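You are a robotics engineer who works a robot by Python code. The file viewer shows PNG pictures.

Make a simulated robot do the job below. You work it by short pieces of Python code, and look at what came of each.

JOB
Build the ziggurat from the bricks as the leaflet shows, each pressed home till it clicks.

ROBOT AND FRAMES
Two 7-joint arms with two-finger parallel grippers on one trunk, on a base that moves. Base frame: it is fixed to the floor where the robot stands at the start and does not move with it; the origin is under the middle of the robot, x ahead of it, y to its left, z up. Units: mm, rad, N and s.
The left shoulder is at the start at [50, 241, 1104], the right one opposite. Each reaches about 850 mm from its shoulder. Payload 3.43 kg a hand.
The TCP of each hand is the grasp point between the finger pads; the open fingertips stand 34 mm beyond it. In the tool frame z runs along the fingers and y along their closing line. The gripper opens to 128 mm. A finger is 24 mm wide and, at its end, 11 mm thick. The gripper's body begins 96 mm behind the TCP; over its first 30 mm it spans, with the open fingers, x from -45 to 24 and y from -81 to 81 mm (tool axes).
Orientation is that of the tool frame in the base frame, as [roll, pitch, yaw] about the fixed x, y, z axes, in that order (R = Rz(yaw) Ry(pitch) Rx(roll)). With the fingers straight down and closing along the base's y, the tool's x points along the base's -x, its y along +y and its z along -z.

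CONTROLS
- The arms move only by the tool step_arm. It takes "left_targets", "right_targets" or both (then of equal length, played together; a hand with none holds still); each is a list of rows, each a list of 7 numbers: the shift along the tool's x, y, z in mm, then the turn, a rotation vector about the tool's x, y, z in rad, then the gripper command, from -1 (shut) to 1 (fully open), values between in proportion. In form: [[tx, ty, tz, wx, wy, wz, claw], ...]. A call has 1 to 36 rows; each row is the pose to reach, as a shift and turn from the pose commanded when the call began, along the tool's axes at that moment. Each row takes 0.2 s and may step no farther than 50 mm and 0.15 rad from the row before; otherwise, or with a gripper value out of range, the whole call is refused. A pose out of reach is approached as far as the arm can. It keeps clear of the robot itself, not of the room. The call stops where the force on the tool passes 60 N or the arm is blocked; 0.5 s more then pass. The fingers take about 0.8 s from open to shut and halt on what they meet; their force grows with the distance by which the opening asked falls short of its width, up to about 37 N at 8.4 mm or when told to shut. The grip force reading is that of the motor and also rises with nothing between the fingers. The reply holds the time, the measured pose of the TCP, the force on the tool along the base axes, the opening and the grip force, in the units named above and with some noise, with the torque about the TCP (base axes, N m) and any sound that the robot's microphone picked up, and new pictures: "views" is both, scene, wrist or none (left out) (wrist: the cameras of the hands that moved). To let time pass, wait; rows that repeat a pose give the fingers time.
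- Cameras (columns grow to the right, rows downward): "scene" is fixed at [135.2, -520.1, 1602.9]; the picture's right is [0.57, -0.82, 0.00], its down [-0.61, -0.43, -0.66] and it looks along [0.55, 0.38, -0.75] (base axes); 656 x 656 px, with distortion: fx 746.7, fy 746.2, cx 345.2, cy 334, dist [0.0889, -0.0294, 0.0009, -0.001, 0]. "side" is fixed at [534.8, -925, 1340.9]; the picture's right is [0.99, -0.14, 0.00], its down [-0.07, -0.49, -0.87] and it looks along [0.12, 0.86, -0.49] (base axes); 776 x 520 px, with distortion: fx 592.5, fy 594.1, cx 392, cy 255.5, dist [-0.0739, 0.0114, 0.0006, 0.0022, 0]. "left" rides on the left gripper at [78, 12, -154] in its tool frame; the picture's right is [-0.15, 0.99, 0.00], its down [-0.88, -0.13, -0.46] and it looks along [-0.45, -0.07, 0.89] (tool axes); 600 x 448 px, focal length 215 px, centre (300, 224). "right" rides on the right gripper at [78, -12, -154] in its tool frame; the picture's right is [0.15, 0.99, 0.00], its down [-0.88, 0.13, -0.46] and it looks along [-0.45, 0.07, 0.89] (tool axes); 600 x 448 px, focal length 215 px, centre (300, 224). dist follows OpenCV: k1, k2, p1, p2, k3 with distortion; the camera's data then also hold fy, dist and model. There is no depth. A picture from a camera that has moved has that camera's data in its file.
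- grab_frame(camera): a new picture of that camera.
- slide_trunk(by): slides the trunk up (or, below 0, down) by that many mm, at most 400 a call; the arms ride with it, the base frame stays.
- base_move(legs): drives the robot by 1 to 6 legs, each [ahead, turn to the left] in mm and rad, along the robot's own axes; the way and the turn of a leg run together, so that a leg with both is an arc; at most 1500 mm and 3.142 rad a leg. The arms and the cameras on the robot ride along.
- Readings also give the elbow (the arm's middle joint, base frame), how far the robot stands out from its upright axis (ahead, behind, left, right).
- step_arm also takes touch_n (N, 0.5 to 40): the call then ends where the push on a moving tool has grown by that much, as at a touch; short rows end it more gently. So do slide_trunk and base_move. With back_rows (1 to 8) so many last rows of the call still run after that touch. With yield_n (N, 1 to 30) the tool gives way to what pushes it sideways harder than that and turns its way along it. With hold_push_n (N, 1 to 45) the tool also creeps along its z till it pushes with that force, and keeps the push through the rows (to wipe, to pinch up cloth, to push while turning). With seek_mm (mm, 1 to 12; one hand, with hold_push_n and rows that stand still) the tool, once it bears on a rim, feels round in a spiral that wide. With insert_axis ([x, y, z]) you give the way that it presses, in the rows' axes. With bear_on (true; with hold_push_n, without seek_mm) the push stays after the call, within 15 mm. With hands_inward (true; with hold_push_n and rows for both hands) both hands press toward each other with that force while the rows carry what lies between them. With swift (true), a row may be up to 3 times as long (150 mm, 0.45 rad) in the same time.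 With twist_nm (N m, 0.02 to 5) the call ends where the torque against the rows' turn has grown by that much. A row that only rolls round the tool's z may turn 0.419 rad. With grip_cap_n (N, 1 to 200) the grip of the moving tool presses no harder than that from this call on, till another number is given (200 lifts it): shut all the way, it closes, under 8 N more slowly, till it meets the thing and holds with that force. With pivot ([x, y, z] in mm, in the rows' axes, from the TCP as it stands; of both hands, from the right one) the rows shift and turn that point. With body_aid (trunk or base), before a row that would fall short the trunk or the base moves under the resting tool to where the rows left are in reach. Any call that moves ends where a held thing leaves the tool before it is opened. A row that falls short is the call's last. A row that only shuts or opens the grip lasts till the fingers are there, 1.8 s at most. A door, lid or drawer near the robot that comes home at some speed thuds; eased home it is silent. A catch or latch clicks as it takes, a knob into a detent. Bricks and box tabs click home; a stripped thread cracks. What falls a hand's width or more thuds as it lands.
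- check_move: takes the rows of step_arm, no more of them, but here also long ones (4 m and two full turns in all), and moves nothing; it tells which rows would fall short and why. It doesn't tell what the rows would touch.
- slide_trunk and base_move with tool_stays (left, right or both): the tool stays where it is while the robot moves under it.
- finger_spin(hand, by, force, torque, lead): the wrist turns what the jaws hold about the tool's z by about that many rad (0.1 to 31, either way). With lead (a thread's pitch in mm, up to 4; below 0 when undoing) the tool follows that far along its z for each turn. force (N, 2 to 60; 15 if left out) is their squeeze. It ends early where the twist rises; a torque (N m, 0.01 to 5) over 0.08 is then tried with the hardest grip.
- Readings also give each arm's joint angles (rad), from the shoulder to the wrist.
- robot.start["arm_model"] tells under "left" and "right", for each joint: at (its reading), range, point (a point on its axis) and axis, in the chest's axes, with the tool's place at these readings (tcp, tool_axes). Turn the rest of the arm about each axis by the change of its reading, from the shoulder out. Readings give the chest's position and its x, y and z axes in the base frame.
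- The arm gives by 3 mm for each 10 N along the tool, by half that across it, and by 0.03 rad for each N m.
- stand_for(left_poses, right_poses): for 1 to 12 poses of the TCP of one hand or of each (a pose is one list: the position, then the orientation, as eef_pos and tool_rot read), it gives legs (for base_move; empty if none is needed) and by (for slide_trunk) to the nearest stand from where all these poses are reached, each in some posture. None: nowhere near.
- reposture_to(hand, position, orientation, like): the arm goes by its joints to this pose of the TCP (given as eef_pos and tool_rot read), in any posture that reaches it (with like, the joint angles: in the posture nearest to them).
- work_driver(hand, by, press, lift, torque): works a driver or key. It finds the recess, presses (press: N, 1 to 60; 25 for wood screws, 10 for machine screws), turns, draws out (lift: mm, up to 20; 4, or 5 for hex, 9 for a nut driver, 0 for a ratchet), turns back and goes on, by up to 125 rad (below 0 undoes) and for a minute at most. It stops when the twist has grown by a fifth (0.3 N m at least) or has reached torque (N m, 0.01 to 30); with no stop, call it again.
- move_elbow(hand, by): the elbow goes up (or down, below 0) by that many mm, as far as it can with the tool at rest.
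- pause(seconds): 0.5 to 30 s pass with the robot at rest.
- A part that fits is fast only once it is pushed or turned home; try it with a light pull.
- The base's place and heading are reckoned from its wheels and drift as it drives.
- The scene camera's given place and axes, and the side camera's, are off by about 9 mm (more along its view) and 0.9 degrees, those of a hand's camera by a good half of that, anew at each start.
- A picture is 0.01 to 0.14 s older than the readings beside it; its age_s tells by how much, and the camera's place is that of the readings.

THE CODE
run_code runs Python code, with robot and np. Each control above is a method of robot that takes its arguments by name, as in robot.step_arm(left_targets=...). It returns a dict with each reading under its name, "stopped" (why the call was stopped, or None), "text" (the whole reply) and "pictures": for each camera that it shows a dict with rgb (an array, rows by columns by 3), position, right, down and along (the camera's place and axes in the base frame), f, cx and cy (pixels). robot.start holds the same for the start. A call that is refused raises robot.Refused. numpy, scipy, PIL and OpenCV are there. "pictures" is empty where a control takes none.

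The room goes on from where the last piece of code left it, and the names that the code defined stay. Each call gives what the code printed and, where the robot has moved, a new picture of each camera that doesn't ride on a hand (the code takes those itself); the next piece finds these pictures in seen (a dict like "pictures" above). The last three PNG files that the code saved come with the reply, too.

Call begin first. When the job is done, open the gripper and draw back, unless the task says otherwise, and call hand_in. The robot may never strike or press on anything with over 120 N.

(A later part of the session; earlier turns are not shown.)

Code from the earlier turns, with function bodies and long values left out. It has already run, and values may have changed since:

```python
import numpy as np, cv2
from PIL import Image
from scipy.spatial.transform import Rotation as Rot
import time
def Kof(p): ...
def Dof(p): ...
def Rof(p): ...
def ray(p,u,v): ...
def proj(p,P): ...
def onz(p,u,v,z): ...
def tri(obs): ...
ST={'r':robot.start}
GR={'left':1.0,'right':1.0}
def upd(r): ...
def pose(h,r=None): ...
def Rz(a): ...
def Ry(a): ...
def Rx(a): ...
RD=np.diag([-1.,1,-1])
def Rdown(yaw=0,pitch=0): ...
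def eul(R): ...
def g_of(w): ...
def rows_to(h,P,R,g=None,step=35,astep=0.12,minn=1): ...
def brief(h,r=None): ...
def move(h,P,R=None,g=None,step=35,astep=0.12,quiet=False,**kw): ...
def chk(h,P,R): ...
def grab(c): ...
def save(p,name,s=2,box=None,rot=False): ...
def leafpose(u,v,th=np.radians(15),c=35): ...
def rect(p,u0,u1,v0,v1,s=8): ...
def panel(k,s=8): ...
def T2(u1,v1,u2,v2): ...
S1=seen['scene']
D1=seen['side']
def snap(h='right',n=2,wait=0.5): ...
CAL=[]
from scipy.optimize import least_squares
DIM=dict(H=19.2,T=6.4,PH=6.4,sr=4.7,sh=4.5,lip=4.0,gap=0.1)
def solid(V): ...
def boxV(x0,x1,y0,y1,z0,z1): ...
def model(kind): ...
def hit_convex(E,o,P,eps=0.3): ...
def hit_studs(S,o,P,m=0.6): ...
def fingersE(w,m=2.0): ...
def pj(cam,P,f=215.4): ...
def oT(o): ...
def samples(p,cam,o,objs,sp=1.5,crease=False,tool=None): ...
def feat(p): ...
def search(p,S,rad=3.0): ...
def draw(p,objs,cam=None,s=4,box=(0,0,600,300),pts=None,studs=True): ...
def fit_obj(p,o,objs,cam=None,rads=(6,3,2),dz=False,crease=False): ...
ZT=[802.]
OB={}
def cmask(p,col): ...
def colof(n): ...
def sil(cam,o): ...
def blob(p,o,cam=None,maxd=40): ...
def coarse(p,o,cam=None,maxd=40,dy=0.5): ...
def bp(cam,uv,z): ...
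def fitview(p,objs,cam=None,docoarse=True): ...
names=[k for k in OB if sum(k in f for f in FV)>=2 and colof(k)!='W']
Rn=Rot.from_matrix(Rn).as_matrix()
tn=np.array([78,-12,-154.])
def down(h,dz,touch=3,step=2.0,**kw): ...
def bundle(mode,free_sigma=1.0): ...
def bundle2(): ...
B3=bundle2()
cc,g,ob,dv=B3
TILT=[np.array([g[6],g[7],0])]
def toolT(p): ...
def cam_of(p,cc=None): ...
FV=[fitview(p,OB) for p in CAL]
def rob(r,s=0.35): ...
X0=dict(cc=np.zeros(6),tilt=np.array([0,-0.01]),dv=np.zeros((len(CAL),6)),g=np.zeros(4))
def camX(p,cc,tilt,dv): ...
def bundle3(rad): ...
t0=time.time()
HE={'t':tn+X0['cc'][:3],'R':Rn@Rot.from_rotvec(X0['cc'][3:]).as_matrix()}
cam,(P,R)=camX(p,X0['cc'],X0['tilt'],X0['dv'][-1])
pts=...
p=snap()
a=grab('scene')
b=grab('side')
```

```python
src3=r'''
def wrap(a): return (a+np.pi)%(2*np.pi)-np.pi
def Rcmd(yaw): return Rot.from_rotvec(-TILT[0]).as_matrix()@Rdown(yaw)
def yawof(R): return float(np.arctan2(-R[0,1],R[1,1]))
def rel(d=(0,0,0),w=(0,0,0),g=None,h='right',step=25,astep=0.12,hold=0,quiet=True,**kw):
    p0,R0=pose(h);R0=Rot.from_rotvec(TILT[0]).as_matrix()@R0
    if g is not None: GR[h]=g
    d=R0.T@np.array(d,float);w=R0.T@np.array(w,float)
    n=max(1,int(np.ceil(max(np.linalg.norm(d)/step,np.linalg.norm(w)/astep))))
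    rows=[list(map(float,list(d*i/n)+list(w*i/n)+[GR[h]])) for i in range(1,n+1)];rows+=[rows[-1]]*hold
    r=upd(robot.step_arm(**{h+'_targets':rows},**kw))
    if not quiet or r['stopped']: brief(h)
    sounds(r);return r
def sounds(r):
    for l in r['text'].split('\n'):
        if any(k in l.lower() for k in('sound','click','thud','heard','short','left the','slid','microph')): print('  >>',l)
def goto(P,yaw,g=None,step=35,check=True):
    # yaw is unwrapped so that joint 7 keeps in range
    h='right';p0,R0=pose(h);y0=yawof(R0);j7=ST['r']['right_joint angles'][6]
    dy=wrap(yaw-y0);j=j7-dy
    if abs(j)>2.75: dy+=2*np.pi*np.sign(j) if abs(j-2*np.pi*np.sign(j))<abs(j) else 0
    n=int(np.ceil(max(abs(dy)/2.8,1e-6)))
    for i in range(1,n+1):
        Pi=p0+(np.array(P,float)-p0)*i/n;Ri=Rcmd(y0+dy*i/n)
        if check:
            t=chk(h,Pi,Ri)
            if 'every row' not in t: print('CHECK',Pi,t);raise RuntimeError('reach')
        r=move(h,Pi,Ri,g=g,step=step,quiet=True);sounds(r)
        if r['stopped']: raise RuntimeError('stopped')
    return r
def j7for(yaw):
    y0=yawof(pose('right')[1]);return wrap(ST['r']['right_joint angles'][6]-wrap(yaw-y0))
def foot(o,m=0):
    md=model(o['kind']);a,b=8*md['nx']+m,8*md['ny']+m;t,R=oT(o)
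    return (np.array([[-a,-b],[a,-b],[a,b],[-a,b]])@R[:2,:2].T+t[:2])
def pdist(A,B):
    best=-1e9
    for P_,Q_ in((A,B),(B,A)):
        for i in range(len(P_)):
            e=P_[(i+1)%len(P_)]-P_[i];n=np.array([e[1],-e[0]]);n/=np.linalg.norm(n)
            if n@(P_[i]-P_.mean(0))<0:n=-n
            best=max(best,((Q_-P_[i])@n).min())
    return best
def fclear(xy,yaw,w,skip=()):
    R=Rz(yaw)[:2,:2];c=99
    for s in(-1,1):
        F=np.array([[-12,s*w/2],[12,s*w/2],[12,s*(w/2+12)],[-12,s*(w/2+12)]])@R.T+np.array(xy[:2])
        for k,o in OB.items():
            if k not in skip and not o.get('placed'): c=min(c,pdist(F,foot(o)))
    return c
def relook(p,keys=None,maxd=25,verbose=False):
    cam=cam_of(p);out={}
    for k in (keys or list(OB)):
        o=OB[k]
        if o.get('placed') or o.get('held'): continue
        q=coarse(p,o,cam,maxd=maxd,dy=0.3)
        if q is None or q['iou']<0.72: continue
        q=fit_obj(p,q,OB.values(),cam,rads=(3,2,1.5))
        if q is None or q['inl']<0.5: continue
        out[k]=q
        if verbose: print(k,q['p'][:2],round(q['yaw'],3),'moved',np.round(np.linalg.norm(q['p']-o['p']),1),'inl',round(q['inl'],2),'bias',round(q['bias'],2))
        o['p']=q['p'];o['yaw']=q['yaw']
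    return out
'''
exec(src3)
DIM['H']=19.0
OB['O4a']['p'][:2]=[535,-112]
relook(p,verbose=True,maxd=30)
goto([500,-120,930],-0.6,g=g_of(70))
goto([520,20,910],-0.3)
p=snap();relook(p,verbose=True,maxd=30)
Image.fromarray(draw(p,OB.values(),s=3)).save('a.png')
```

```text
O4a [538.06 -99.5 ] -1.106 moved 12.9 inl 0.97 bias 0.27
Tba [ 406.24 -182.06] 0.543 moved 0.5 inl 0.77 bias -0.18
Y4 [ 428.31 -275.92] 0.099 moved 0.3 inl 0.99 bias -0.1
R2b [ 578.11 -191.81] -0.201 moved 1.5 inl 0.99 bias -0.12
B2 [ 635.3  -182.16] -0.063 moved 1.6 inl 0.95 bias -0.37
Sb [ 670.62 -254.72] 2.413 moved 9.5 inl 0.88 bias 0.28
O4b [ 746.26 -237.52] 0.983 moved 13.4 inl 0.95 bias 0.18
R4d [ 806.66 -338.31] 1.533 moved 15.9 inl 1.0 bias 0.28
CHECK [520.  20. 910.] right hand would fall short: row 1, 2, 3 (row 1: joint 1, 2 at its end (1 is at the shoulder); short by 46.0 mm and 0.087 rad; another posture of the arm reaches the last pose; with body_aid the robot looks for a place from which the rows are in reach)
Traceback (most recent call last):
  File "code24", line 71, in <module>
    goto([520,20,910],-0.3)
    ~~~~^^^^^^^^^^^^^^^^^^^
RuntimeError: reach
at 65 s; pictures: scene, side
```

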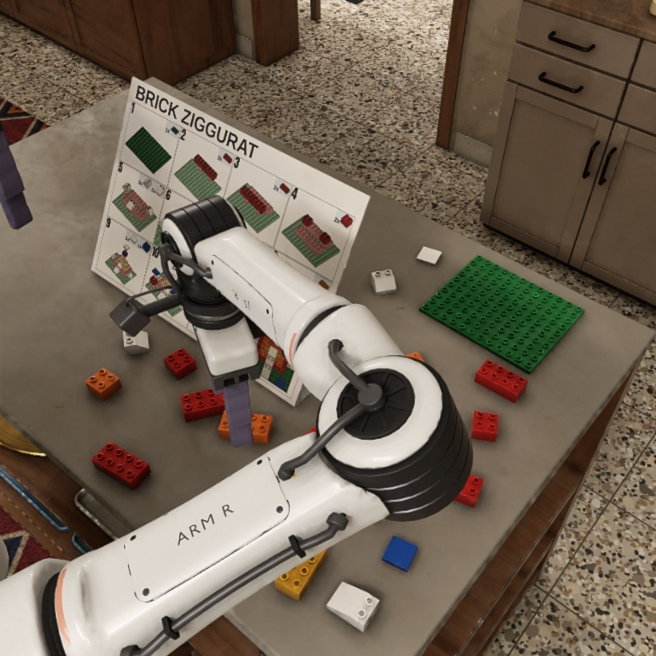

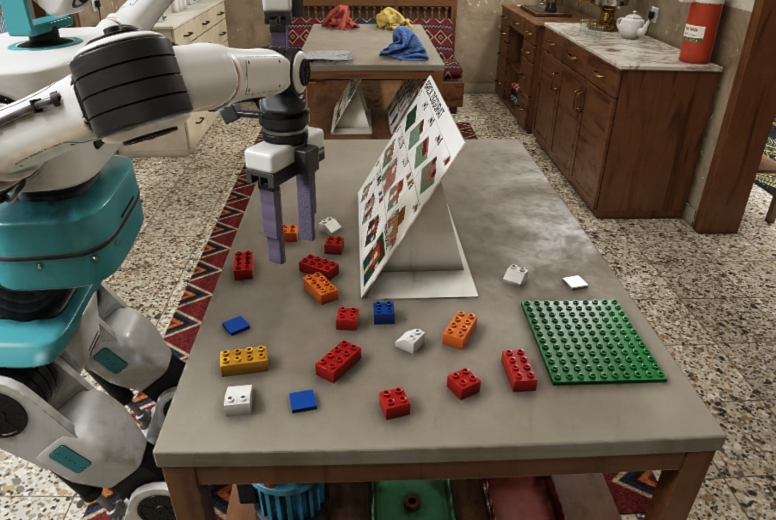

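```python
AM=robot.start['arm_model']
def fk(h,q):
    m=AM[h];R=np.eye(3);t=np.zeros(3);pts=[]
    for i in range(7):
        a=np.array(m['axis'][i]);a=a/np.linalg.norm(a);c=np.array(m['point'][i]);pts.append(R@c+t)
        Ri=Rot.from_rotvec(a*(q[i]-m['at'][i])).as_matrix();t=t+R@(c-Ri@c);R=R@Ri
    return R@np.array(m['tcp'])+t,R@np.array(m['tool_axes']).T,np.array(pts)
def chest():
    r=ST['r'];return np.array(r['chest position']),np.array(r['chest axes']).T
def ik(h,P,R,q0,ch=None,wq=0.5):
    c,C=ch or chest();Pl=C.T@(np.array(P)-c);Rl=C.T@R;rg=np.array(AM[h]['range'])
    def res(q):
        p,Rr,_=fk(h,q);return np.r_[p-Pl,200*Rot.from_matrix(Rl.T@Rr).as_rotvec(),wq*(q-q0)]
    r=least_squares(res,np.clip(q0,rg[:,0]+0.02,rg[:,1]-0.02),bounds=(rg[:,0]+0.01,rg[:,1]-0.01))
    return r.x,np.linalg.norm(r.fun[:6]),C@fk(h,r.x)[2][3]+c
c,C=chest();q=ST['r']['right_joint angles'];print(q,C@fk('right',q)[0]+c,pose('right')[0],C)
q0=np.array([2.0,0.5,-1.6,1.7,-1.2,1.5,0.])
for P in([500,-120,930],[520,20,910],[563,117,840],[410,-18,840],[490,-215,840],[650,-318,840],[560,-398,840],[520,-450,840],[400,-400,840]):
    print(P,*ik('right',P,Rdown(-2.5),q0))
```

```text
[-1.143, 2.562, 1.258, 1.901, -1.244, 1.401, -1.314] [ 499.27 -122.72  929.08] [ 499.  -122.1  930. ] [[ 1.  0. -0.]
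 [-0.  1.  0.]
 [ 0.  0.  1.]]
[500, -120, 930] [ 1.94  0.59 -1.81  1.9  -1.29  1.45  0.62] 0.00142862235963422 [ 390.04 -398.33 1196.57]
[520, 20, 910] [ 1.87  0.14 -1.8   1.55 -1.26  1.4   0.7 ] 0.0013168091982195642 [ 435.42 -265.09 1191.4 ]
[563, 117, 840] [ 1.67 -0.24 -1.84  0.98 -1.33  1.38  0.54] 0.0026210044307210163 [ 433.99 -149.83 1127.49]
[410, -18, 840] [ 1.77  0.27 -1.85  2.04 -1.5   1.29  1.09] 0.003005307793204038 [ 437.25 -306.15 1157.95]
[490, -215, 840] [ 1.77  0.89 -1.9   2.04 -1.54  1.36  0.48] 0.00195325075772596 [ 344.93 -470.82 1139.22]
[650, -318, 840] [ 1.69  0.74 -1.88  1.25 -1.41  1.39 -0.16] 0.0009029224644165782 [ 378.59 -436.95 1127.56]
[560, -398, 840] [ 1.76  1.12 -1.91  1.61 -1.5   1.4  -0.17] 0.0009197521478108445 [ 286.8  -513.56 1125.78]
[520, -450, 840] [ 1.77  1.31 -1.9   1.68 -1.54  1.43 -0.28] 0.001256186771512683 [ 234.93 -536.53 1117.39]
[400, -400, 840] [ 1.74  1.62 -1.84  2.22 -1.64  1.5  -0.04] 0.002466934947431028 [ 141.66 -552.22 1099.76]
at 65 s; pictures: none, as the robot has not moved
```

```python
goto([450,-300,1030],-1.2)
goto([380,-500,1060],-2.0)
q,e,el=ik('right',[380,-500,1060],Rdown(-2.0),np.array([2.0,1.5,-1.8,1.9,-1.3,1.5,-0.5]));print(ST['r']['right_joint angles'],q,e,el)
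r=upd(robot.reposture_to(hand='right',position=[380,-500,1060],orientation=eul(Rdown(-2.0)),like=list(map(float,q))))
print(r['text'])
```

```text
[0.607, 1.81, -0.14, 1.817, -1.244, 1.983, -0.92] [ 0.68  1.79 -0.19  1.83 -1.25  2.   -0.91] 0.016129780103876463 [ 112.45 -544.9  1166.2 ]
t: 70.1
left_eef_pos: [488.6, 225.5, 1089.7]
left_tool_rot: [3.135, -0.002, 3.141]
left_force: [0.1, 0.3, 0.4]
left_torque: [0.02, 0.02, 0.02]
left_gripper_width: 128.1
left_gripper_force: 0.1
left_joint angles: [2.435, 0.794, -1.965, 1.784, -0.955, 1.71, -2.229]
left_elbow: [294.0, 447.8, 1275.1]
right_eef_pos: [379.5, -500.8, 1060.2]
right_tool_rot: [-3.14, 0.001, 1.143]
right_force: [-0.1, -0.3, 0.1]
right_torque: [-0.02, -0.02, 0.01]
right_gripper_width: 70.4
right_gripper_force: 0.0
right_joint angles: [0.508, 2.053, -0.241, 1.833, -1.079, 1.745, -1.023]
right_elbow: [85.1, -515.9, 1234.9]
trunk travel left (down, up): [-276.0, 125.0]
robot x, y, heading: [86.7, 0.5, -0.003]
stands out: [447.0, 280.0, 520.0, 581.0]
chest position: [89.4, -0.3, 1104.0]
chest axes: [[1.0, -0.0031, 0.0001], [0.0031, 1.0, 0.0002], [-0.0001, -0.0002, 1.0]]
at 70 s; pictures: scene, side
```

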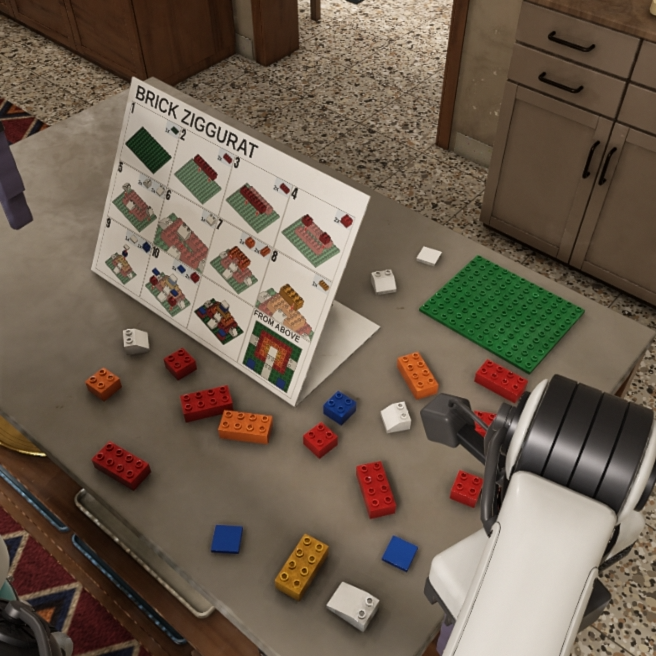

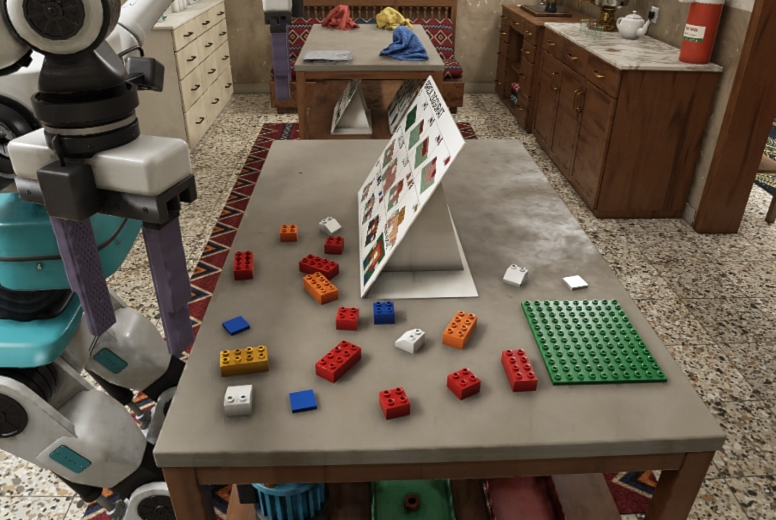

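```python
P=[520,-420,1030]
q,e,el=ik('right',P,Rdown(-2.0),np.array([2.1,0.8,-1.7,1.6,-1.2,1.8,-0.5]));print(q,e,el)
if q[0]>1.5:
    r=upd(robot.reposture_to(hand='right',position=P,orientation=eul(Rdown(-2.0)),like=list(map(float,q))))
    brief('right');print(r['right_joint angles'],r['right_elbow'])
    print(chk('right',[500,20,930],Rdown(-2.0)))
```

```text
[ 2.12  1.19 -1.76  1.61 -1.35  1.88 -0.71] 0.0005534314693605508 [ 253.99 -522.38 1170.1 ]
right t 73.7 pos [519.8, -419.9, 1030.0] rot [3.139, -0.002, 1.146] F [1.2, 0.7, 0.6] w 70.4 gf 0.0 stop None
[2.093, 1.189, -1.73, 1.609, -1.361, 1.888, -0.71] [254.0, -520.9, 1169.4]
every row is in reach
at 74 s; pictures: scene, side
```

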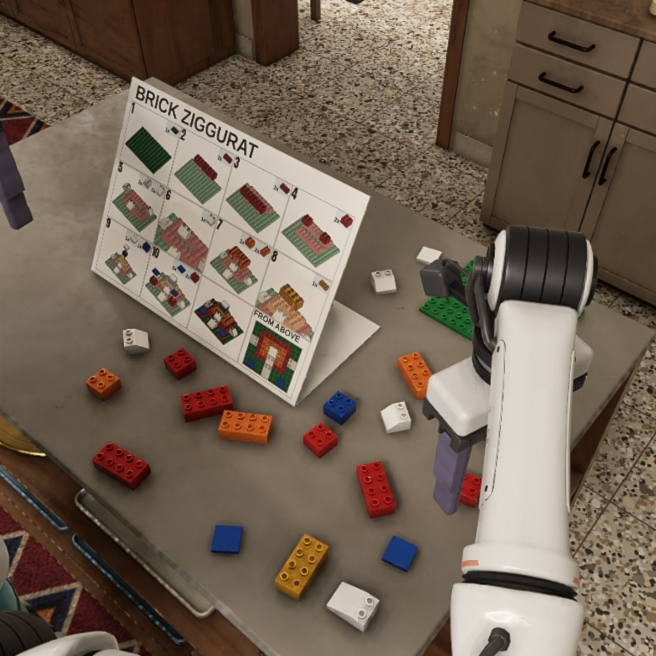

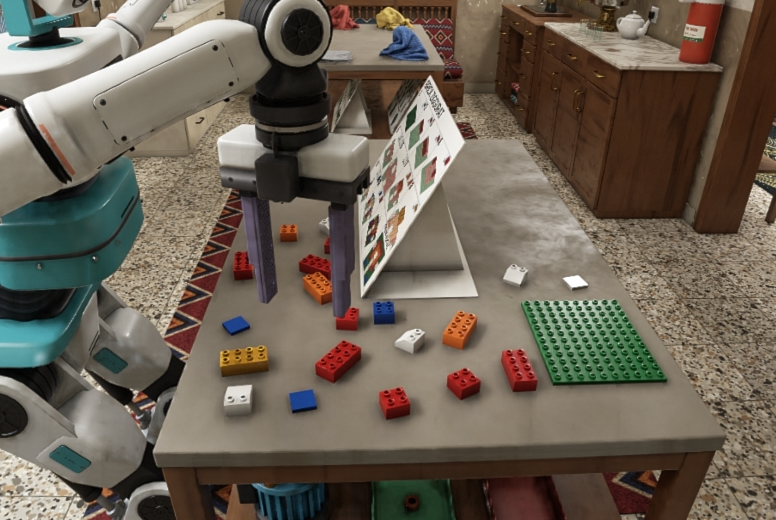

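```python
print(chk('left',[370,370,1090],Rdown()))
move('left',[370,370,1090],Rdown())
src4=r'''
def fit_cam(p,objs,rads=(5,3,2),dv=None,sig=(4,0.015),occl=None,verbose=True):
    dv=np.zeros(6) if dv is None else dv.copy();P0,R0=toolT(p)
    def cm(dv):
        R=Rot.from_rotvec(dv[3:]).as_matrix()@R0;P=P0+dv[:3];return (P+R@HE['t'],R@HE['R']),(P,R)
    for rad in rads:
        cam,tool=cm(dv);W=[];U=[];N=[]
        for o in objs:
            S=samples(p,cam,o,occl or objs,tool=tool)
            if S is None: continue
            M=search(p,S,rad);t,R=oT(o);W.append(M['PL']@R.T+t);U.append(M['uv']);N.append(M['n'])
        W,U,N=map(np.vstack,(W,U,N))
        f=lambda x:np.r_[rob(((pj(cm(x)[0],W)-U)*N).sum(1)-0.1,0.15*rad),x[:3]/sig[0]*0.5,x[3:]/sig[1]*0.5]
        r=least_squares(f,dv,x_scale=[1,1,1,.005,.005,.005]);dv=r.x
    if verbose: print('cam dv',dv[:3],dv[3:]*1000,'n',len(W),'med',np.round(np.median(np.abs(r.fun)),2))
    return dv,cm(dv)
'''
exec(src4)
goto([490,-230,900],-1.6)
p=snap();dv,(cam,tool)=fit_cam(p,[OB[k] for k in names]);print(p['joints'])
goto([490,-100,920],-0.6)
p=snap();dv,(cam,tool)=fit_cam(p,[OB[k] for k in names]);print(p['joints'])
goto([520,30,910],-0.3)
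p=snap();dv,(cam,tool)=fit_cam(p,[OB[k] for k in names]);print(p['joints'])
relook(p,verbose=True,maxd=30)
Image.fromarray(draw(p,OB.values(),s=3)).save('a.png')
```

```text
left hand would fall short: row 4 (row 4: joint 1, 6 at its end (1 is at the shoulder); short by 6.0 mm and 0.0 rad; another posture of the arm reaches the last pose; with body_aid the robot looks for a place from which the rows are in reach)
left t 75.4 pos [370.9, 365.7, 1087.3] rot [-3.139, 0.005, 3.14] F [-0.7, 0.3, -0.2] w 128.1 gf 0.1 stop None
cam dv [-0.94  0.12 -1.18] [ 1.92 -2.63 -1.62] n 650 med 0.21
[1.866, 0.949, -1.813, 2.051, -1.41, 1.499, -0.464]
cam dv [-2.12  0.54  1.79] [ 1.89 -1.5   3.45] n 833 med 0.23
[1.829, 0.543, -1.707, 1.887, -1.349, 1.508, -1.225]
cam dv [-0.91  2.15  2.21] [ 3.82  9.97 -1.58] n 801 med 0.25
[1.761, 0.117, -1.663, 1.515, -1.374, 1.517, -1.47]
R4a [405.65 -14.15] 1.633 moved 2.6 inl 1.0 bias -0.09
R2a [568.74  42.67] -0.222 moved 3.9 inl 0.98 bias -0.31
O2 [483.24 102.23] -0.028 moved 7.5 inl 0.87 bias -0.69
O4a [ 540.02 -101.75] -1.112 moved 3.0 inl 1.0 bias 0.1
Tba [ 409.01 -182.75] 0.551 moved 2.9 inl 1.0 bias -0.2
R4c [ 561.   -289.71] 0.866 moved 2.5 inl 0.98 bias -0.37
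R2b [ 579.42 -192.46] -0.196 moved 1.5 inl 1.0 bias -0.43
at 82 s; pictures: scene, side, a.png
```

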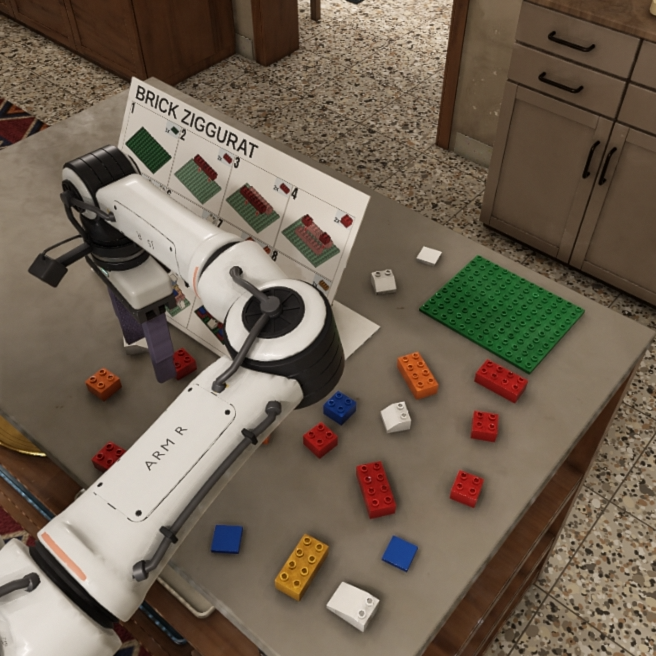

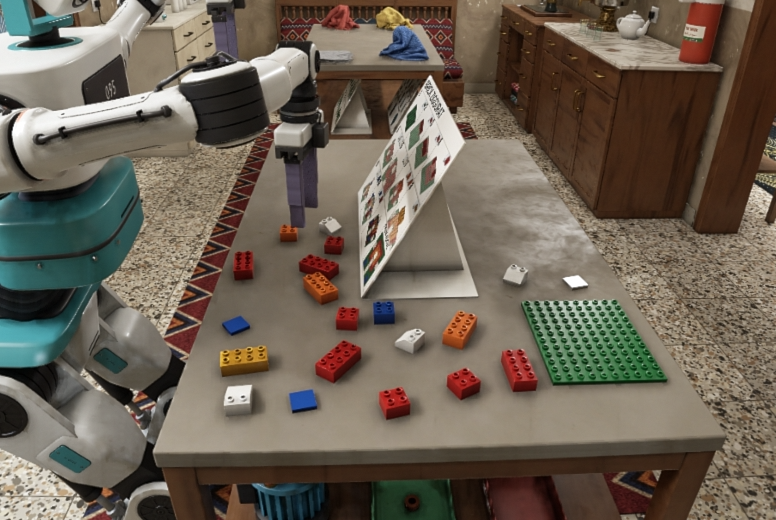

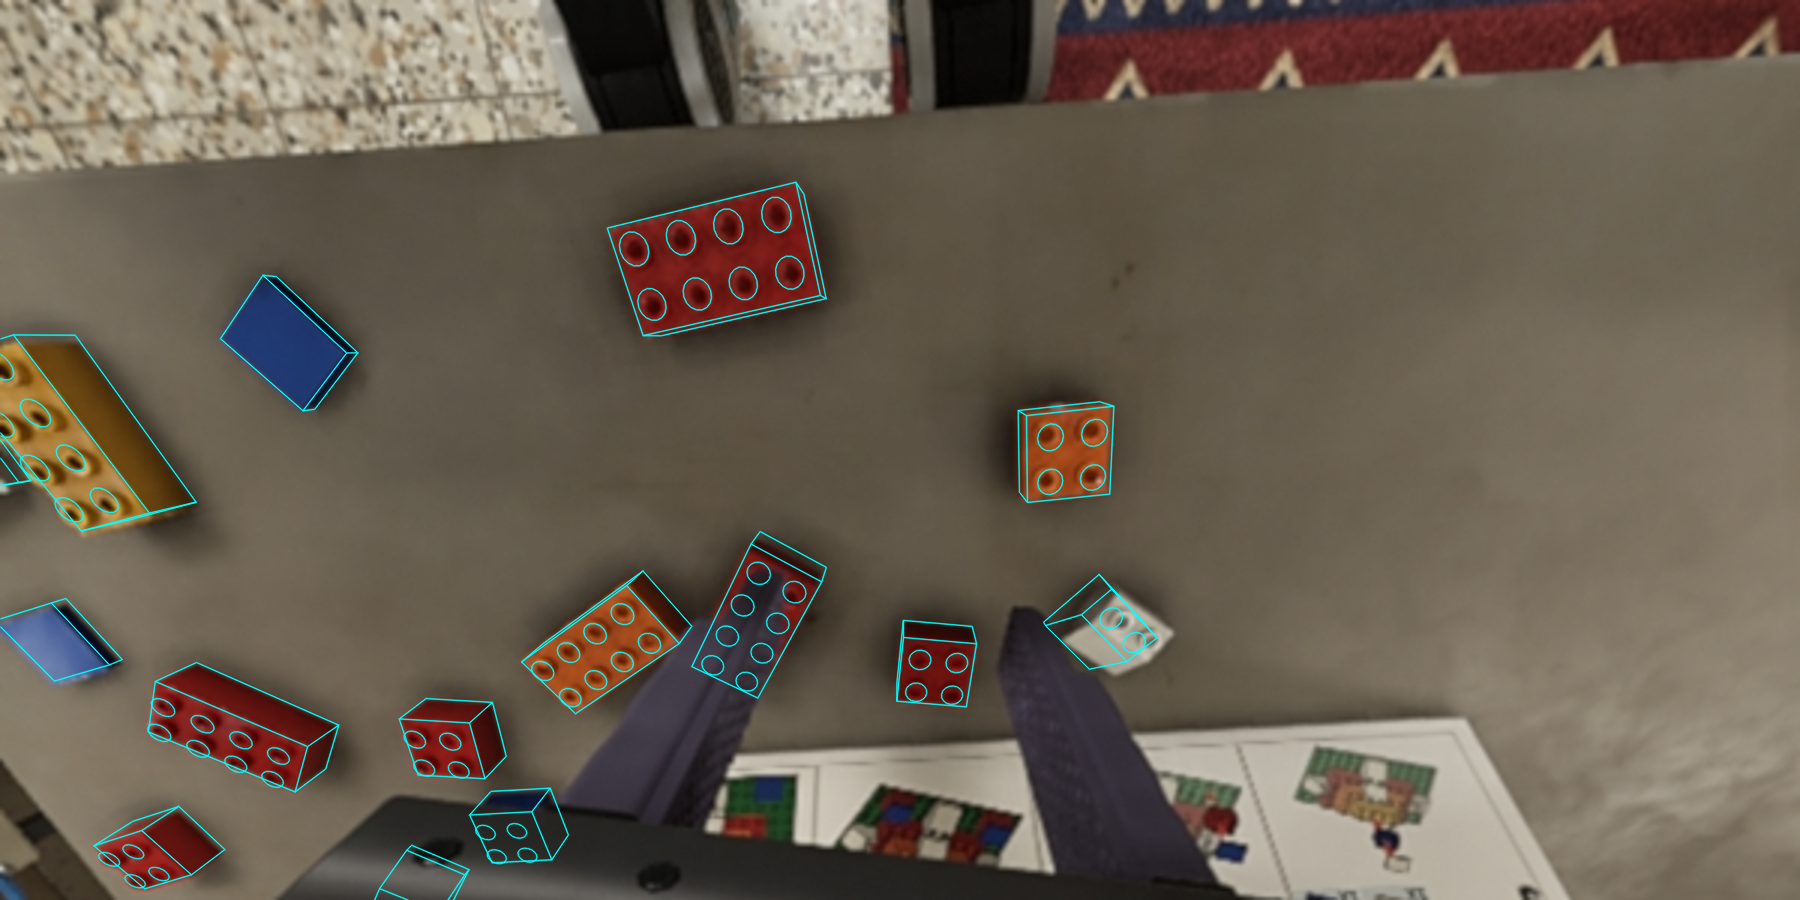

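```python
src5=r'''
def grads(p):
    if 'gx' not in p:
        im=cv2.GaussianBlur(p['rgb'].astype('f')/255,(0,0),0.9)
        p['gx']=cv2.Sobel(im,cv2.CV_32F,1,0)/8;p['gy']=cv2.Sobel(im,cv2.CV_32F,0,1)/8
    return p['gx'],p['gy']
def escan(p,o,objs,cam=None,rng=10,dy=0.24,st=1.0,tool=None,crease=True):
    cam=cam or cam_of(p);gx,gy=grads(p);best=(-1,None)
    others=[q for q in objs if q.get('name')!=o.get('name')]
    g=np.arange(-rng,rng+.01,st);D=np.array([(a,b,0) for a in g for b in g])
    for yw in o['yaw']+np.arange(-dy,dy+1e-6,0.04):
        q=dict(o,yaw=yw);S=samples(p,cam,q,others,sp=2.5,crease=crease,tool=tool)
        if S is None: continue
        uv=pj(cam,(S['PL']@Rz(yw).T+q['p'])[None]+D[:,None]).astype('f')
        a=cv2.remap(gx,uv[...,0],uv[...,1],cv2.INTER_LINEAR);b=cv2.remap(gy,uv[...,0],uv[...,1],cv2.INTER_LINEAR)
        nx,ny=S['n'][None,:,0,None],S['n'][None,:,1,None]
        v=np.linalg.norm(a*nx+b*ny,axis=2)-np.linalg.norm(-a*ny+b*nx,axis=2)
        sc=np.sqrt(np.clip(v,0,0.2)).mean(1);i=sc.argmax()
        if sc[i]>best[0]: best=(sc[i],dict(q,p=np.array(q['p'])+D[i],score=sc[i]))
    return best[1]
def locate(p,k,rng=8,dy=0.2,show='a.png'):
    o=OB[k];cam=cam_of(p);W=colof(k)=='W'
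    q=escan(p,o,OB.values(),cam,rng,dy)
    q=fit_obj(p,q,OB.values(),cam,rads=(2,1.5,1.5),crease=W)
    print(k,'at',q['p'][:2],'yaw',round(q['yaw'],3),'moved',np.round(np.linalg.norm(q['p']-o['p']),1),'score',round(q['score'],2),'inl',round(q['inl'],2),'bias',round(q['bias'],2))
    good=q['inl']>0.55 and q['score']>0.13
    if good: o['p']=q['p'];o['yaw']=q['yaw']
    if show: Image.fromarray(draw(p,[q],s=5,box=(190,100,410,280))).save(show)
    return good
def gw(k,off): m=model(OB[k]['kind']);return 16*(m['ny'] if round(off/(np.pi/2))%2==0 else m['nx'])
def hover(k,off,extra=16,xo=0,show='a.png'):
    o=OB[k];w=gw(k,off)+extra;p0,_=pose('right')
    if p0[2]<895: rel([0,0,900-p0[2]])
    zt=max(pose('right')[0][2],900)
    goto([*o['p'][:2],min(zt,930)],o['yaw']+off,g=g_of(w))
    goto([*o['p'][:2],ZT[0]+34+36],o['yaw']+off)
    for it in range(3):
        p=snap()
        if not locate(p,k,show=show): raise RuntimeError('not found')
        P,R=toolT(p);yaw=o['yaw']+off
        d=np.r_[o['p'][:2]+xo*np.array([np.cos(yaw),np.sin(yaw)])-P[:2],0];dyaw=wrap(yaw-yawof(R))
        print('  off',d[:2],round(dyaw,3),'clear',round(fclear(o['p'],yaw,w,skip=(k,)),1))
        if np.linalg.norm(d)<1.0 and abs(dyaw)<0.015: return p,d,dyaw
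        rel(d,[0,0,dyaw])
    return p,d*0,0
def grasp(k,hv,tip=6.5,show='b.png'):
    p,d,dyaw=hv;o=OB[k]
    dz=ZT[0]+34+tip-p['P'][2]
    rel(d+[0,0,dz+20],[0,0,dyaw])
    r=rel([0,0,-20],step=4,touch_n=6)
    if r['stopped']: raise RuntimeError('touched')
    r=rel(g=-1,hold=3);brief('right')
    p=snap();return p
'''
exec(src5)
hv=hover('R4a',-np.pi)
```

```text
R4a at [407.14 -12.06] yaw 1.634 moved 2.6 score 0.2 inl 0.99 bias -0.1
  off [0.44 1.34] -0.003 clear 56.8
R4a at [405.88 -11.76] yaw 1.632 moved 1.3 score 0.2 inl 0.99 bias -0.01
  off [ 0.28 -0.46] -0.005 clear 58.1
at 87 s; pictures: scene, side, a.png
```

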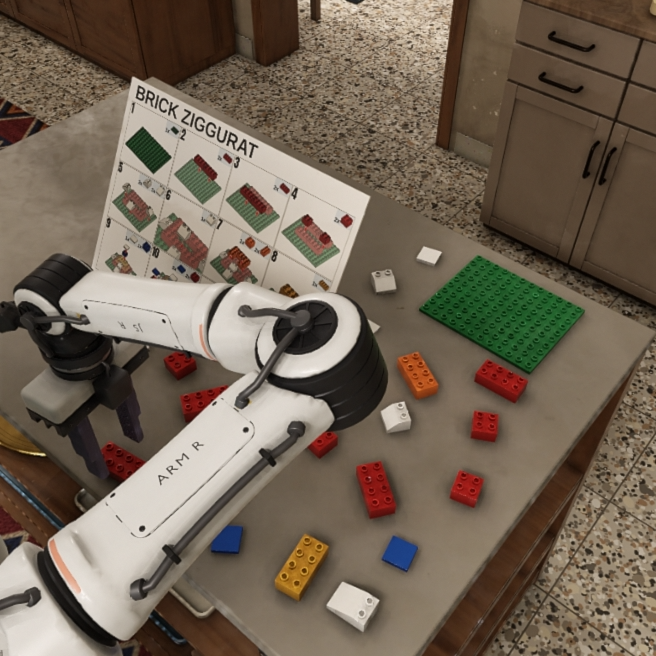

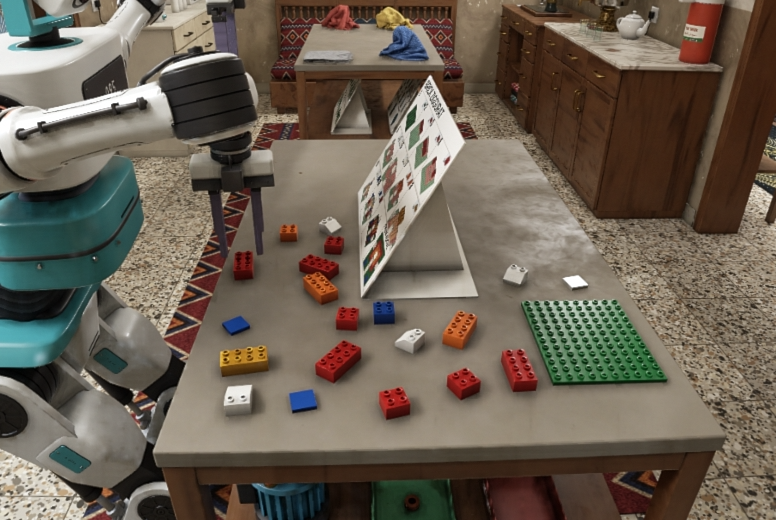

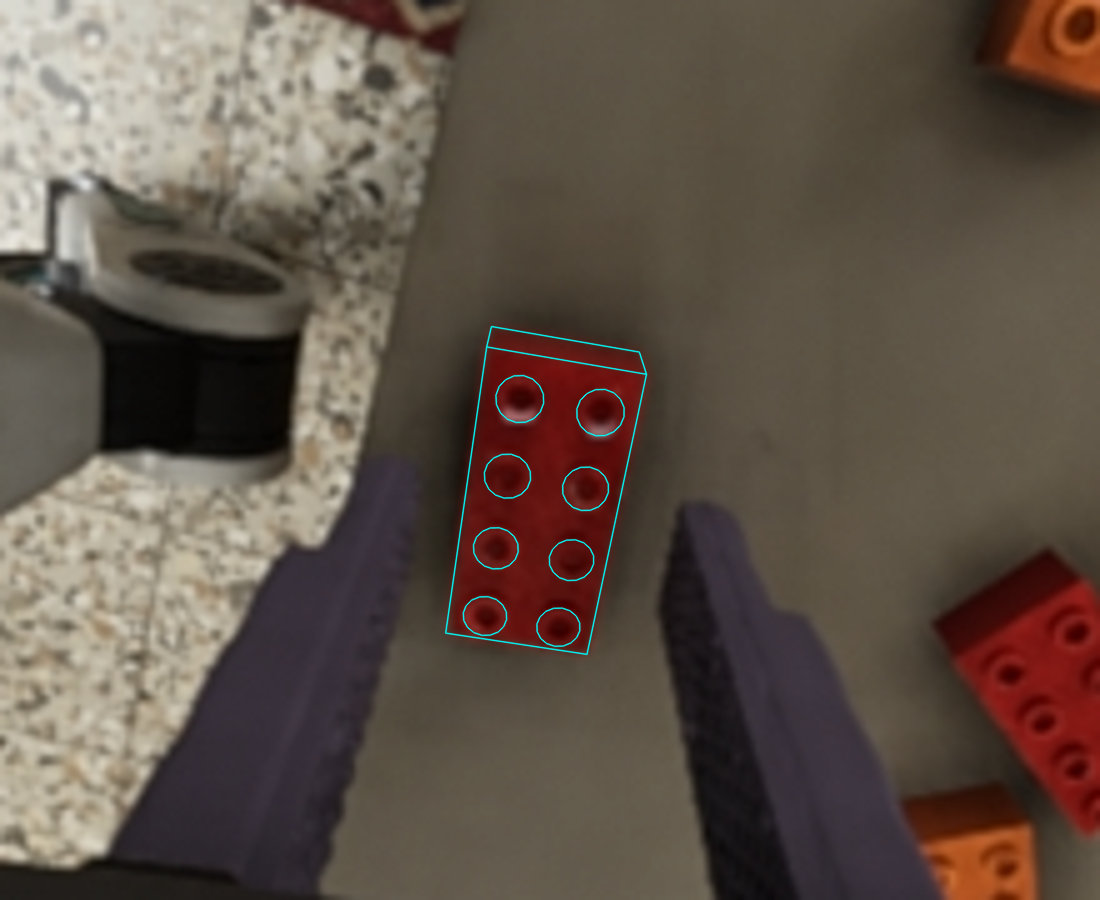

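```python
src6=r'''
def held_fit(p,kind,yaw_l,zb,x0=0.,free=(0,1,5),crease=False,show='b.png',rads=(3,2,1.5),init=None,verbose=True):
    # piece pose in a level frame riding on the tool: X=-tool x, Y=tool y, Z=-tool z; origin TCP
    cam=(RD@HE['t'],RD@HE['R']);tool=(np.zeros(3),RD)
    x=np.array([x0,0,zb,0,0,0.]) if init is None else init.copy();free=list(free)
    mk=lambda x:dict(kind=kind,p=x[:3],Rm=Rot.from_rotvec(x[3:]).as_matrix()@Rz(yaw_l))
    pp=dict(p,w=p['w']+5.0)
    for rad in rads:
        o=mk(x);S=samples(pp,cam,o,[],sp=1.0,crease=crease,tool=tool);M=search(p,S,rad);xs=x.copy()
        def f(v):
            y=xs.copy();y[free]=v[:-1];o=mk(y)
            return np.r_[rob(((pj(cam,M['PL']@o['Rm'].T+o['p'])-M['uv'])*M['n']).sum(1)+v[-1],0.2*rad),(v[-1]+0.15)*5,(y[1])*0.3,y[3:]*5,(y[2]-zb)*0.3]
        r=least_squares(f,np.r_[xs[free],0],x_scale=np.r_[np.array([1,1,1,.02,.02,.02])[free],1]);x[free]=r.x[:-1]
    if verbose: print('held xyz',x[:3],'rot',x[3:]*1000,'bias',round(r.x[-1],2),'n',len(M['uv']),'med',round(np.median(np.abs(r.fun)),2))
    if show: Image.fromarray(draw(p,[mk(x)],cam=cam,s=8,box=(240,140,360,260),pts=M['uv'])).save(show)
    return x
'''
exec(src6)
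p1=grasp('R4a',hv)
zb=ZT[0]-p1['P'][2];print(zb)
held_fit(p1,'b4',0,zb,show='a.png')
rel([0,0,50]);p2=snap();brief('right')
held_fit(p2,'b4',0,zb)
held_fit(p2,'b4',0,zb,free=range(6),show=None)
```

```text
right t 90.4 pos [405.0, -14.0, 839.5] rot [-3.133, -0.002, 1.628] F [0.3, 0.5, 0.5] w 30.3 gf 36.7 stop None
-40.200000000000045
held xyz [ -0.24   0.5  -40.2 ] rot [ 0.    0.   15.57] bias -0.17 n 172 med 0.21
right t 92.5 pos [408.5, -11.3, 888.5] rot [-3.133, 0.005, 1.629] F [0.4, -0.1, -1.0] w 30.3 gf 36.6 stop None
held xyz [ -0.25   0.65 -40.2 ] rot [ 0.    0.   10.57] bias -0.39 n 172 med 0.12
held xyz [  0.35   0.78 -41.43] rot [  3.79 -24.76  10.25] bias -0.29 n 174 med 0.09
at 92 s; pictures: scene, side, a.png, b.png
```

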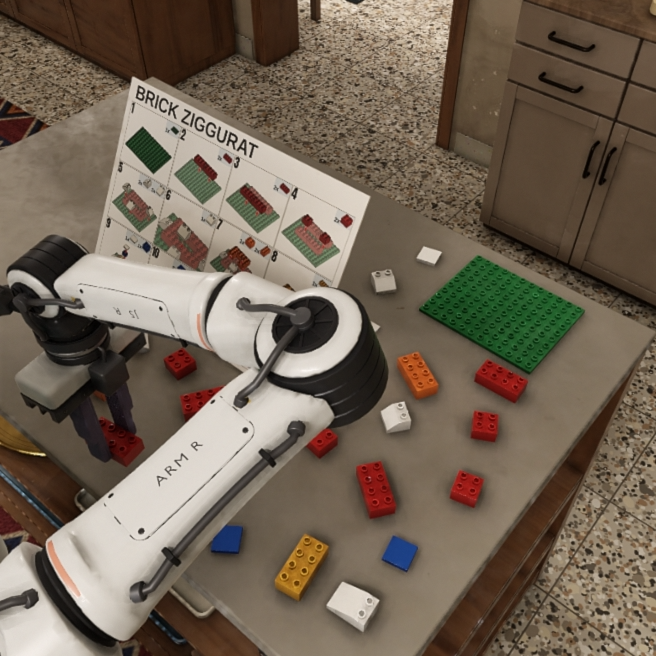

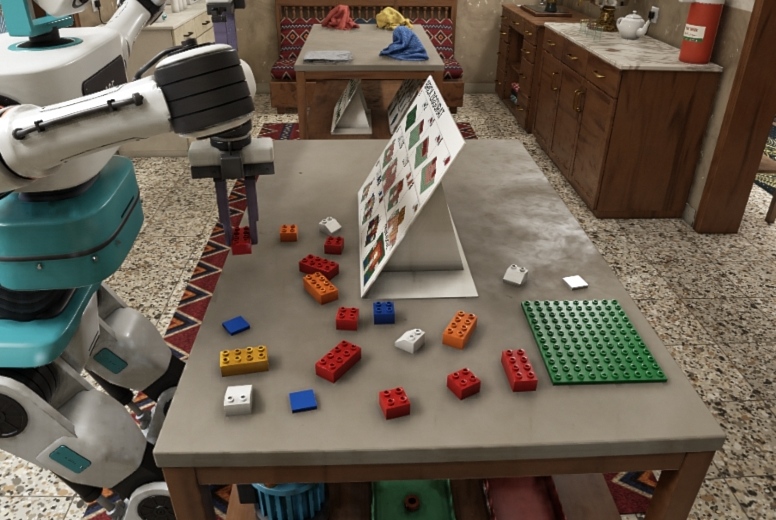

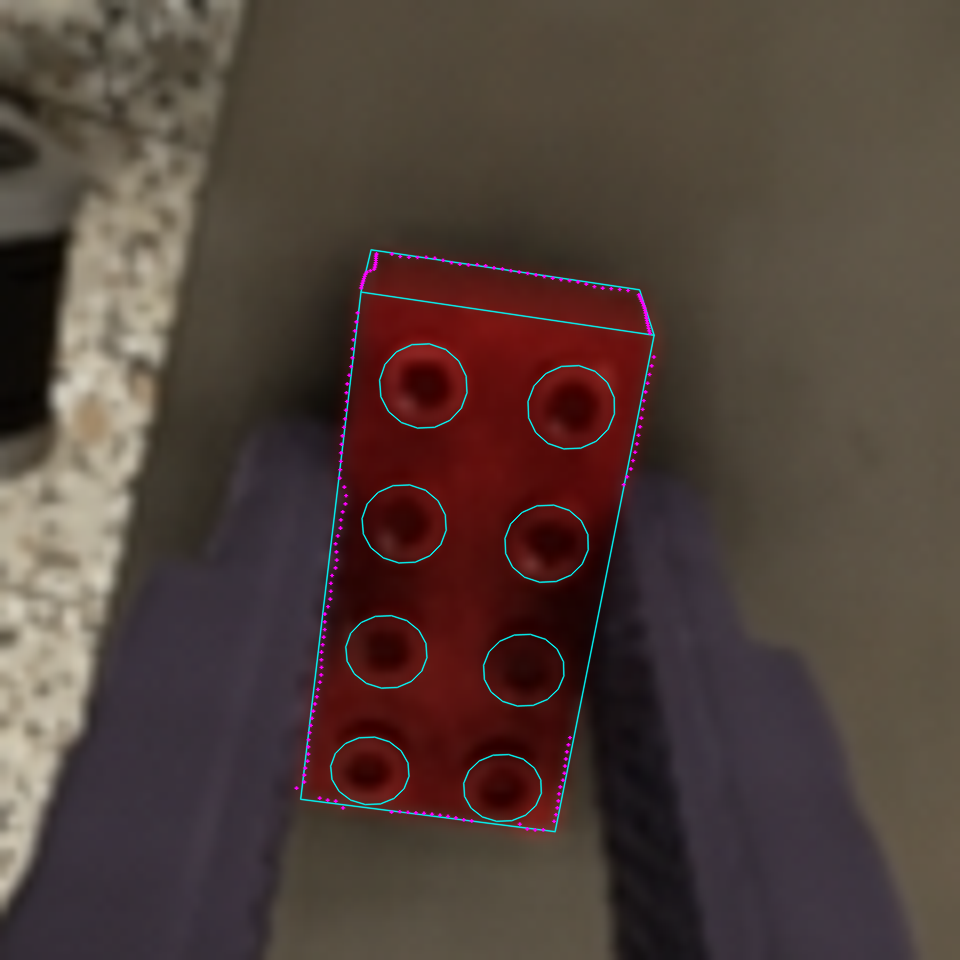

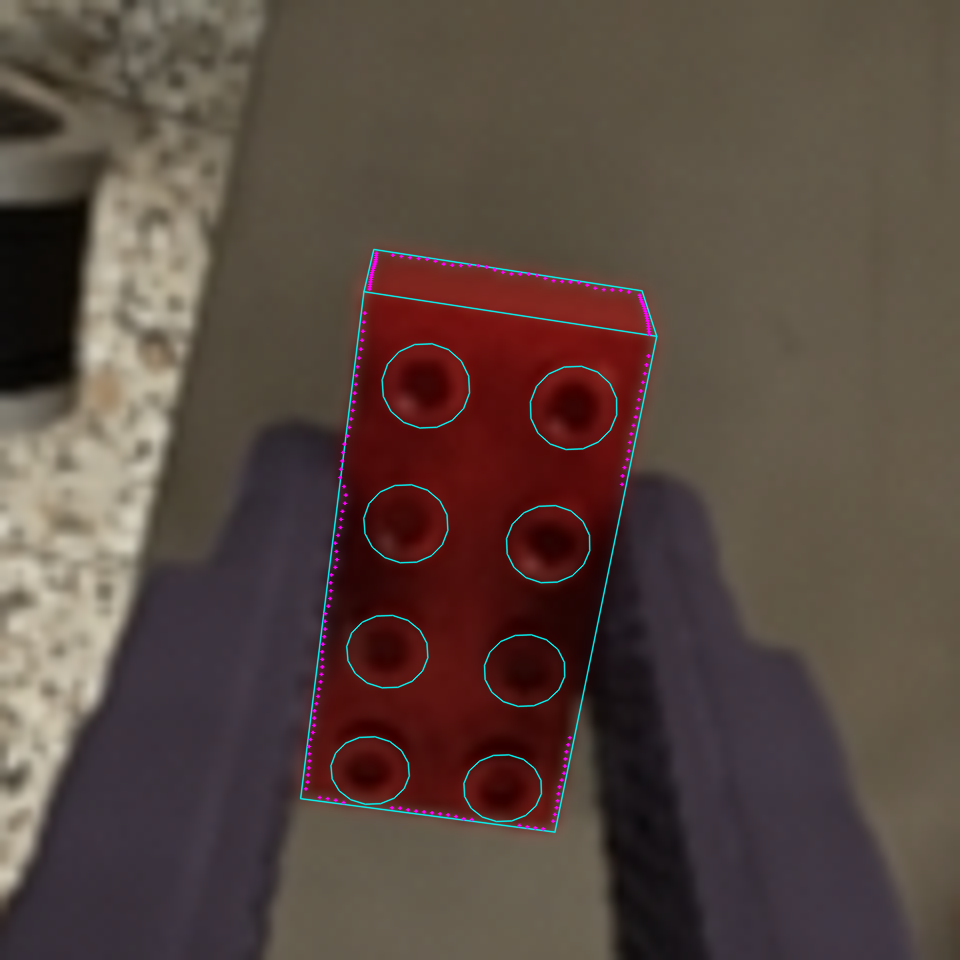

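```python
src7=r'''
def putdown(k,xy,yaw,off,zb,extra=14):
    o=OB[k];w=gw(k,off)+extra
    goto([*xy,900],yaw);goto([*xy,ZT[0]-zb+32],yaw)
    p=snap();relook(p,[n for n in OB if n!=k])
    tmp=dict(o,p=np.r_[xy,ZT[0]],yaw=yaw-off)
    c=min(pdist(foot(tmp),foot(q)) for n,q in OB.items() if n!=k and not q.get('placed'));fc=fclear(xy,yaw,w,skip=(k,))
    print('  put clear',round(c,1),round(fc,1))
    if min(c,fc)<3: raise RuntimeError('no room')
    rel([0,0,-26])
    r=down('right',10,touch=3,step=1.0)
    rel(g=g_of(w),hold=3)
    P,R=toolT(dict(P=pose('right')[0],R=pose('right')[1]))
    o['p']=np.r_[P[:2],ZT[0]];o['yaw']=yawof(R)-off;o['held']=False
    rel([0,0,32]);p=snap();locate(p,k,show=None);rel([0,0,30])
    return p
def pick(k,off,tip=6.5,extra=16,xo=0):
    hv=hover(k,off,extra=extra,xo=xo);p1=grasp(k,hv,tip);zb=ZT[0]-p1['P'][2]
    if abs(p1['w']-(gw(k,off)-1.6))>1.5: raise RuntimeError('width')
    OB[k]['held']=True
    rel([0,0,15],step=8);rel([0,0,45]);return zb
'''
exec(src7)
putdown('R4a',[492,-215],-1.57,-np.pi,zb)
for k in('R4b','R2a','O2','Sa'):
    o=OB[k];print(k,o['p'],o['yaw'],[(i,round(fclear(o['p'],o['yaw']+i*np.pi/2,gw(k,i*np.pi/2)+16,skip=(k,)),1)) for i in(0,1)])
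```

```text
put clear 18.3 28.1
right t 98.4 pos [492.8, -216.2, 839.9] rot [-3.134, 0.001, 1.576] F [-0.1, 0.1, -0.2] w 30.3 gf 36.6 stop stopped in row 9 (right hand): the force on the tool changed by as much as was asked; the commanded pose now lies on the row's line, as far along as the tool got
R4a at [ 494.74 -215.7 ] yaw 1.581 moved 1.9 score 0.22 inl 0.96 bias -0.18
R4b [536.07 -31.74 799.3 ] -0.6535398494485499 [(0, np.float64(3.6)), (1, np.float64(19.3))]
R2a [568.74  42.67 799.3 ] -0.22230027747247288 [(0, np.float64(14.6)), (1, np.float64(36.0))]
O2 [483.24 102.23 799.3 ] -0.028341813785979438 [(0, np.float64(43.1)), (1, np.float64(19.1))]
Sa [561.37 116.62 799.3 ] -0.9 [(0, np.float64(26.4)), (1, np.float64(22.6))]
at 102 s; pictures: scene, side
```

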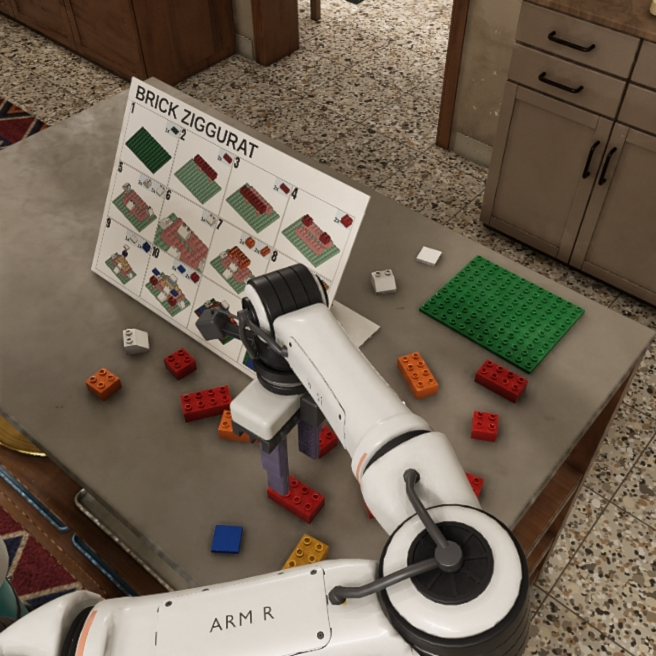

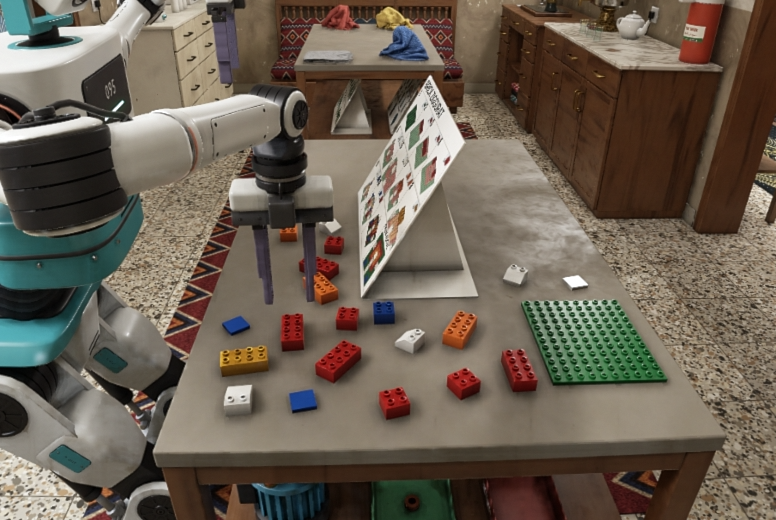

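```python
zb=pick('R4b',-np.pi/2)
putdown('R4b',[452,-122],-1.57,-np.pi/2,zb)
zb=pick('R2a',-np.pi/2)
goto([520,-100,920],-1.5)
goto([560,-270,920],-1.0)
for yw in(-0.3,0,-1.57,-0.8,-1.2): print(yw,fclear([652,-318],yw,46,skip=('R2a',)))
```

```text
R4b at [535.96 -34.54] yaw -0.657 moved 2.8 score 0.21 inl 0.96 bias -0.11
  off [ 1.26 -3.94] -0.007 clear 17.9
R4b at [538.39 -34.57] yaw -0.659 moved 2.4 score 0.21 inl 0.97 bias 0.01
  off [0.49 0.13] -0.007 clear 19.9
right t 109.2 pos [536.9, -35.0, 839.4] rot [-3.133, 0.009, 0.91] F [-0.9, 0.6, -0.7] w 62.4 gf 36.8 stop None
  put clear 22.5 19.9
right t 117.6 pos [453.0, -124.7, 840.0] rot [-3.137, 0.001, 1.579] F [0.0, 0.9, -0.2] w 62.4 gf 37.3 stop stopped in row 10 (right hand): the force on the tool changed by as much as was asked; the commanded pose now lies on the row's line, as far along as the tool got
R4b at [ 452.73 -122.5 ] yaw 0.012 moved 2.2 score 0.2 inl 0.99 bias -0.08
R2a at [567.75  41.54] yaw -0.237 moved 1.5 score 0.18 inl 1.0 bias -0.13
  off [ 0.55 -3.36] -0.016 clear 37.0
R2a at [568.76  40.5 ] yaw -0.234 moved 1.5 score 0.18 inl 0.99 bias -0.15
  off [ 0.66 -0.6 ] 0.002 clear 37.9
right t 129.1 pos [570.5, 41.1, 839.8] rot [-3.135, 0.0, 1.335] F [0.4, -0.2, 0.4] w 30.8 gf 36.8 stop None
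-0.3 9.371624042805976
0 7.34733772095035
-1.57 20.02859309696187
-0.8 7.930244426451085
-1.2 17.75678587891455
at 134 s; pictures: scene, side, a.png
```

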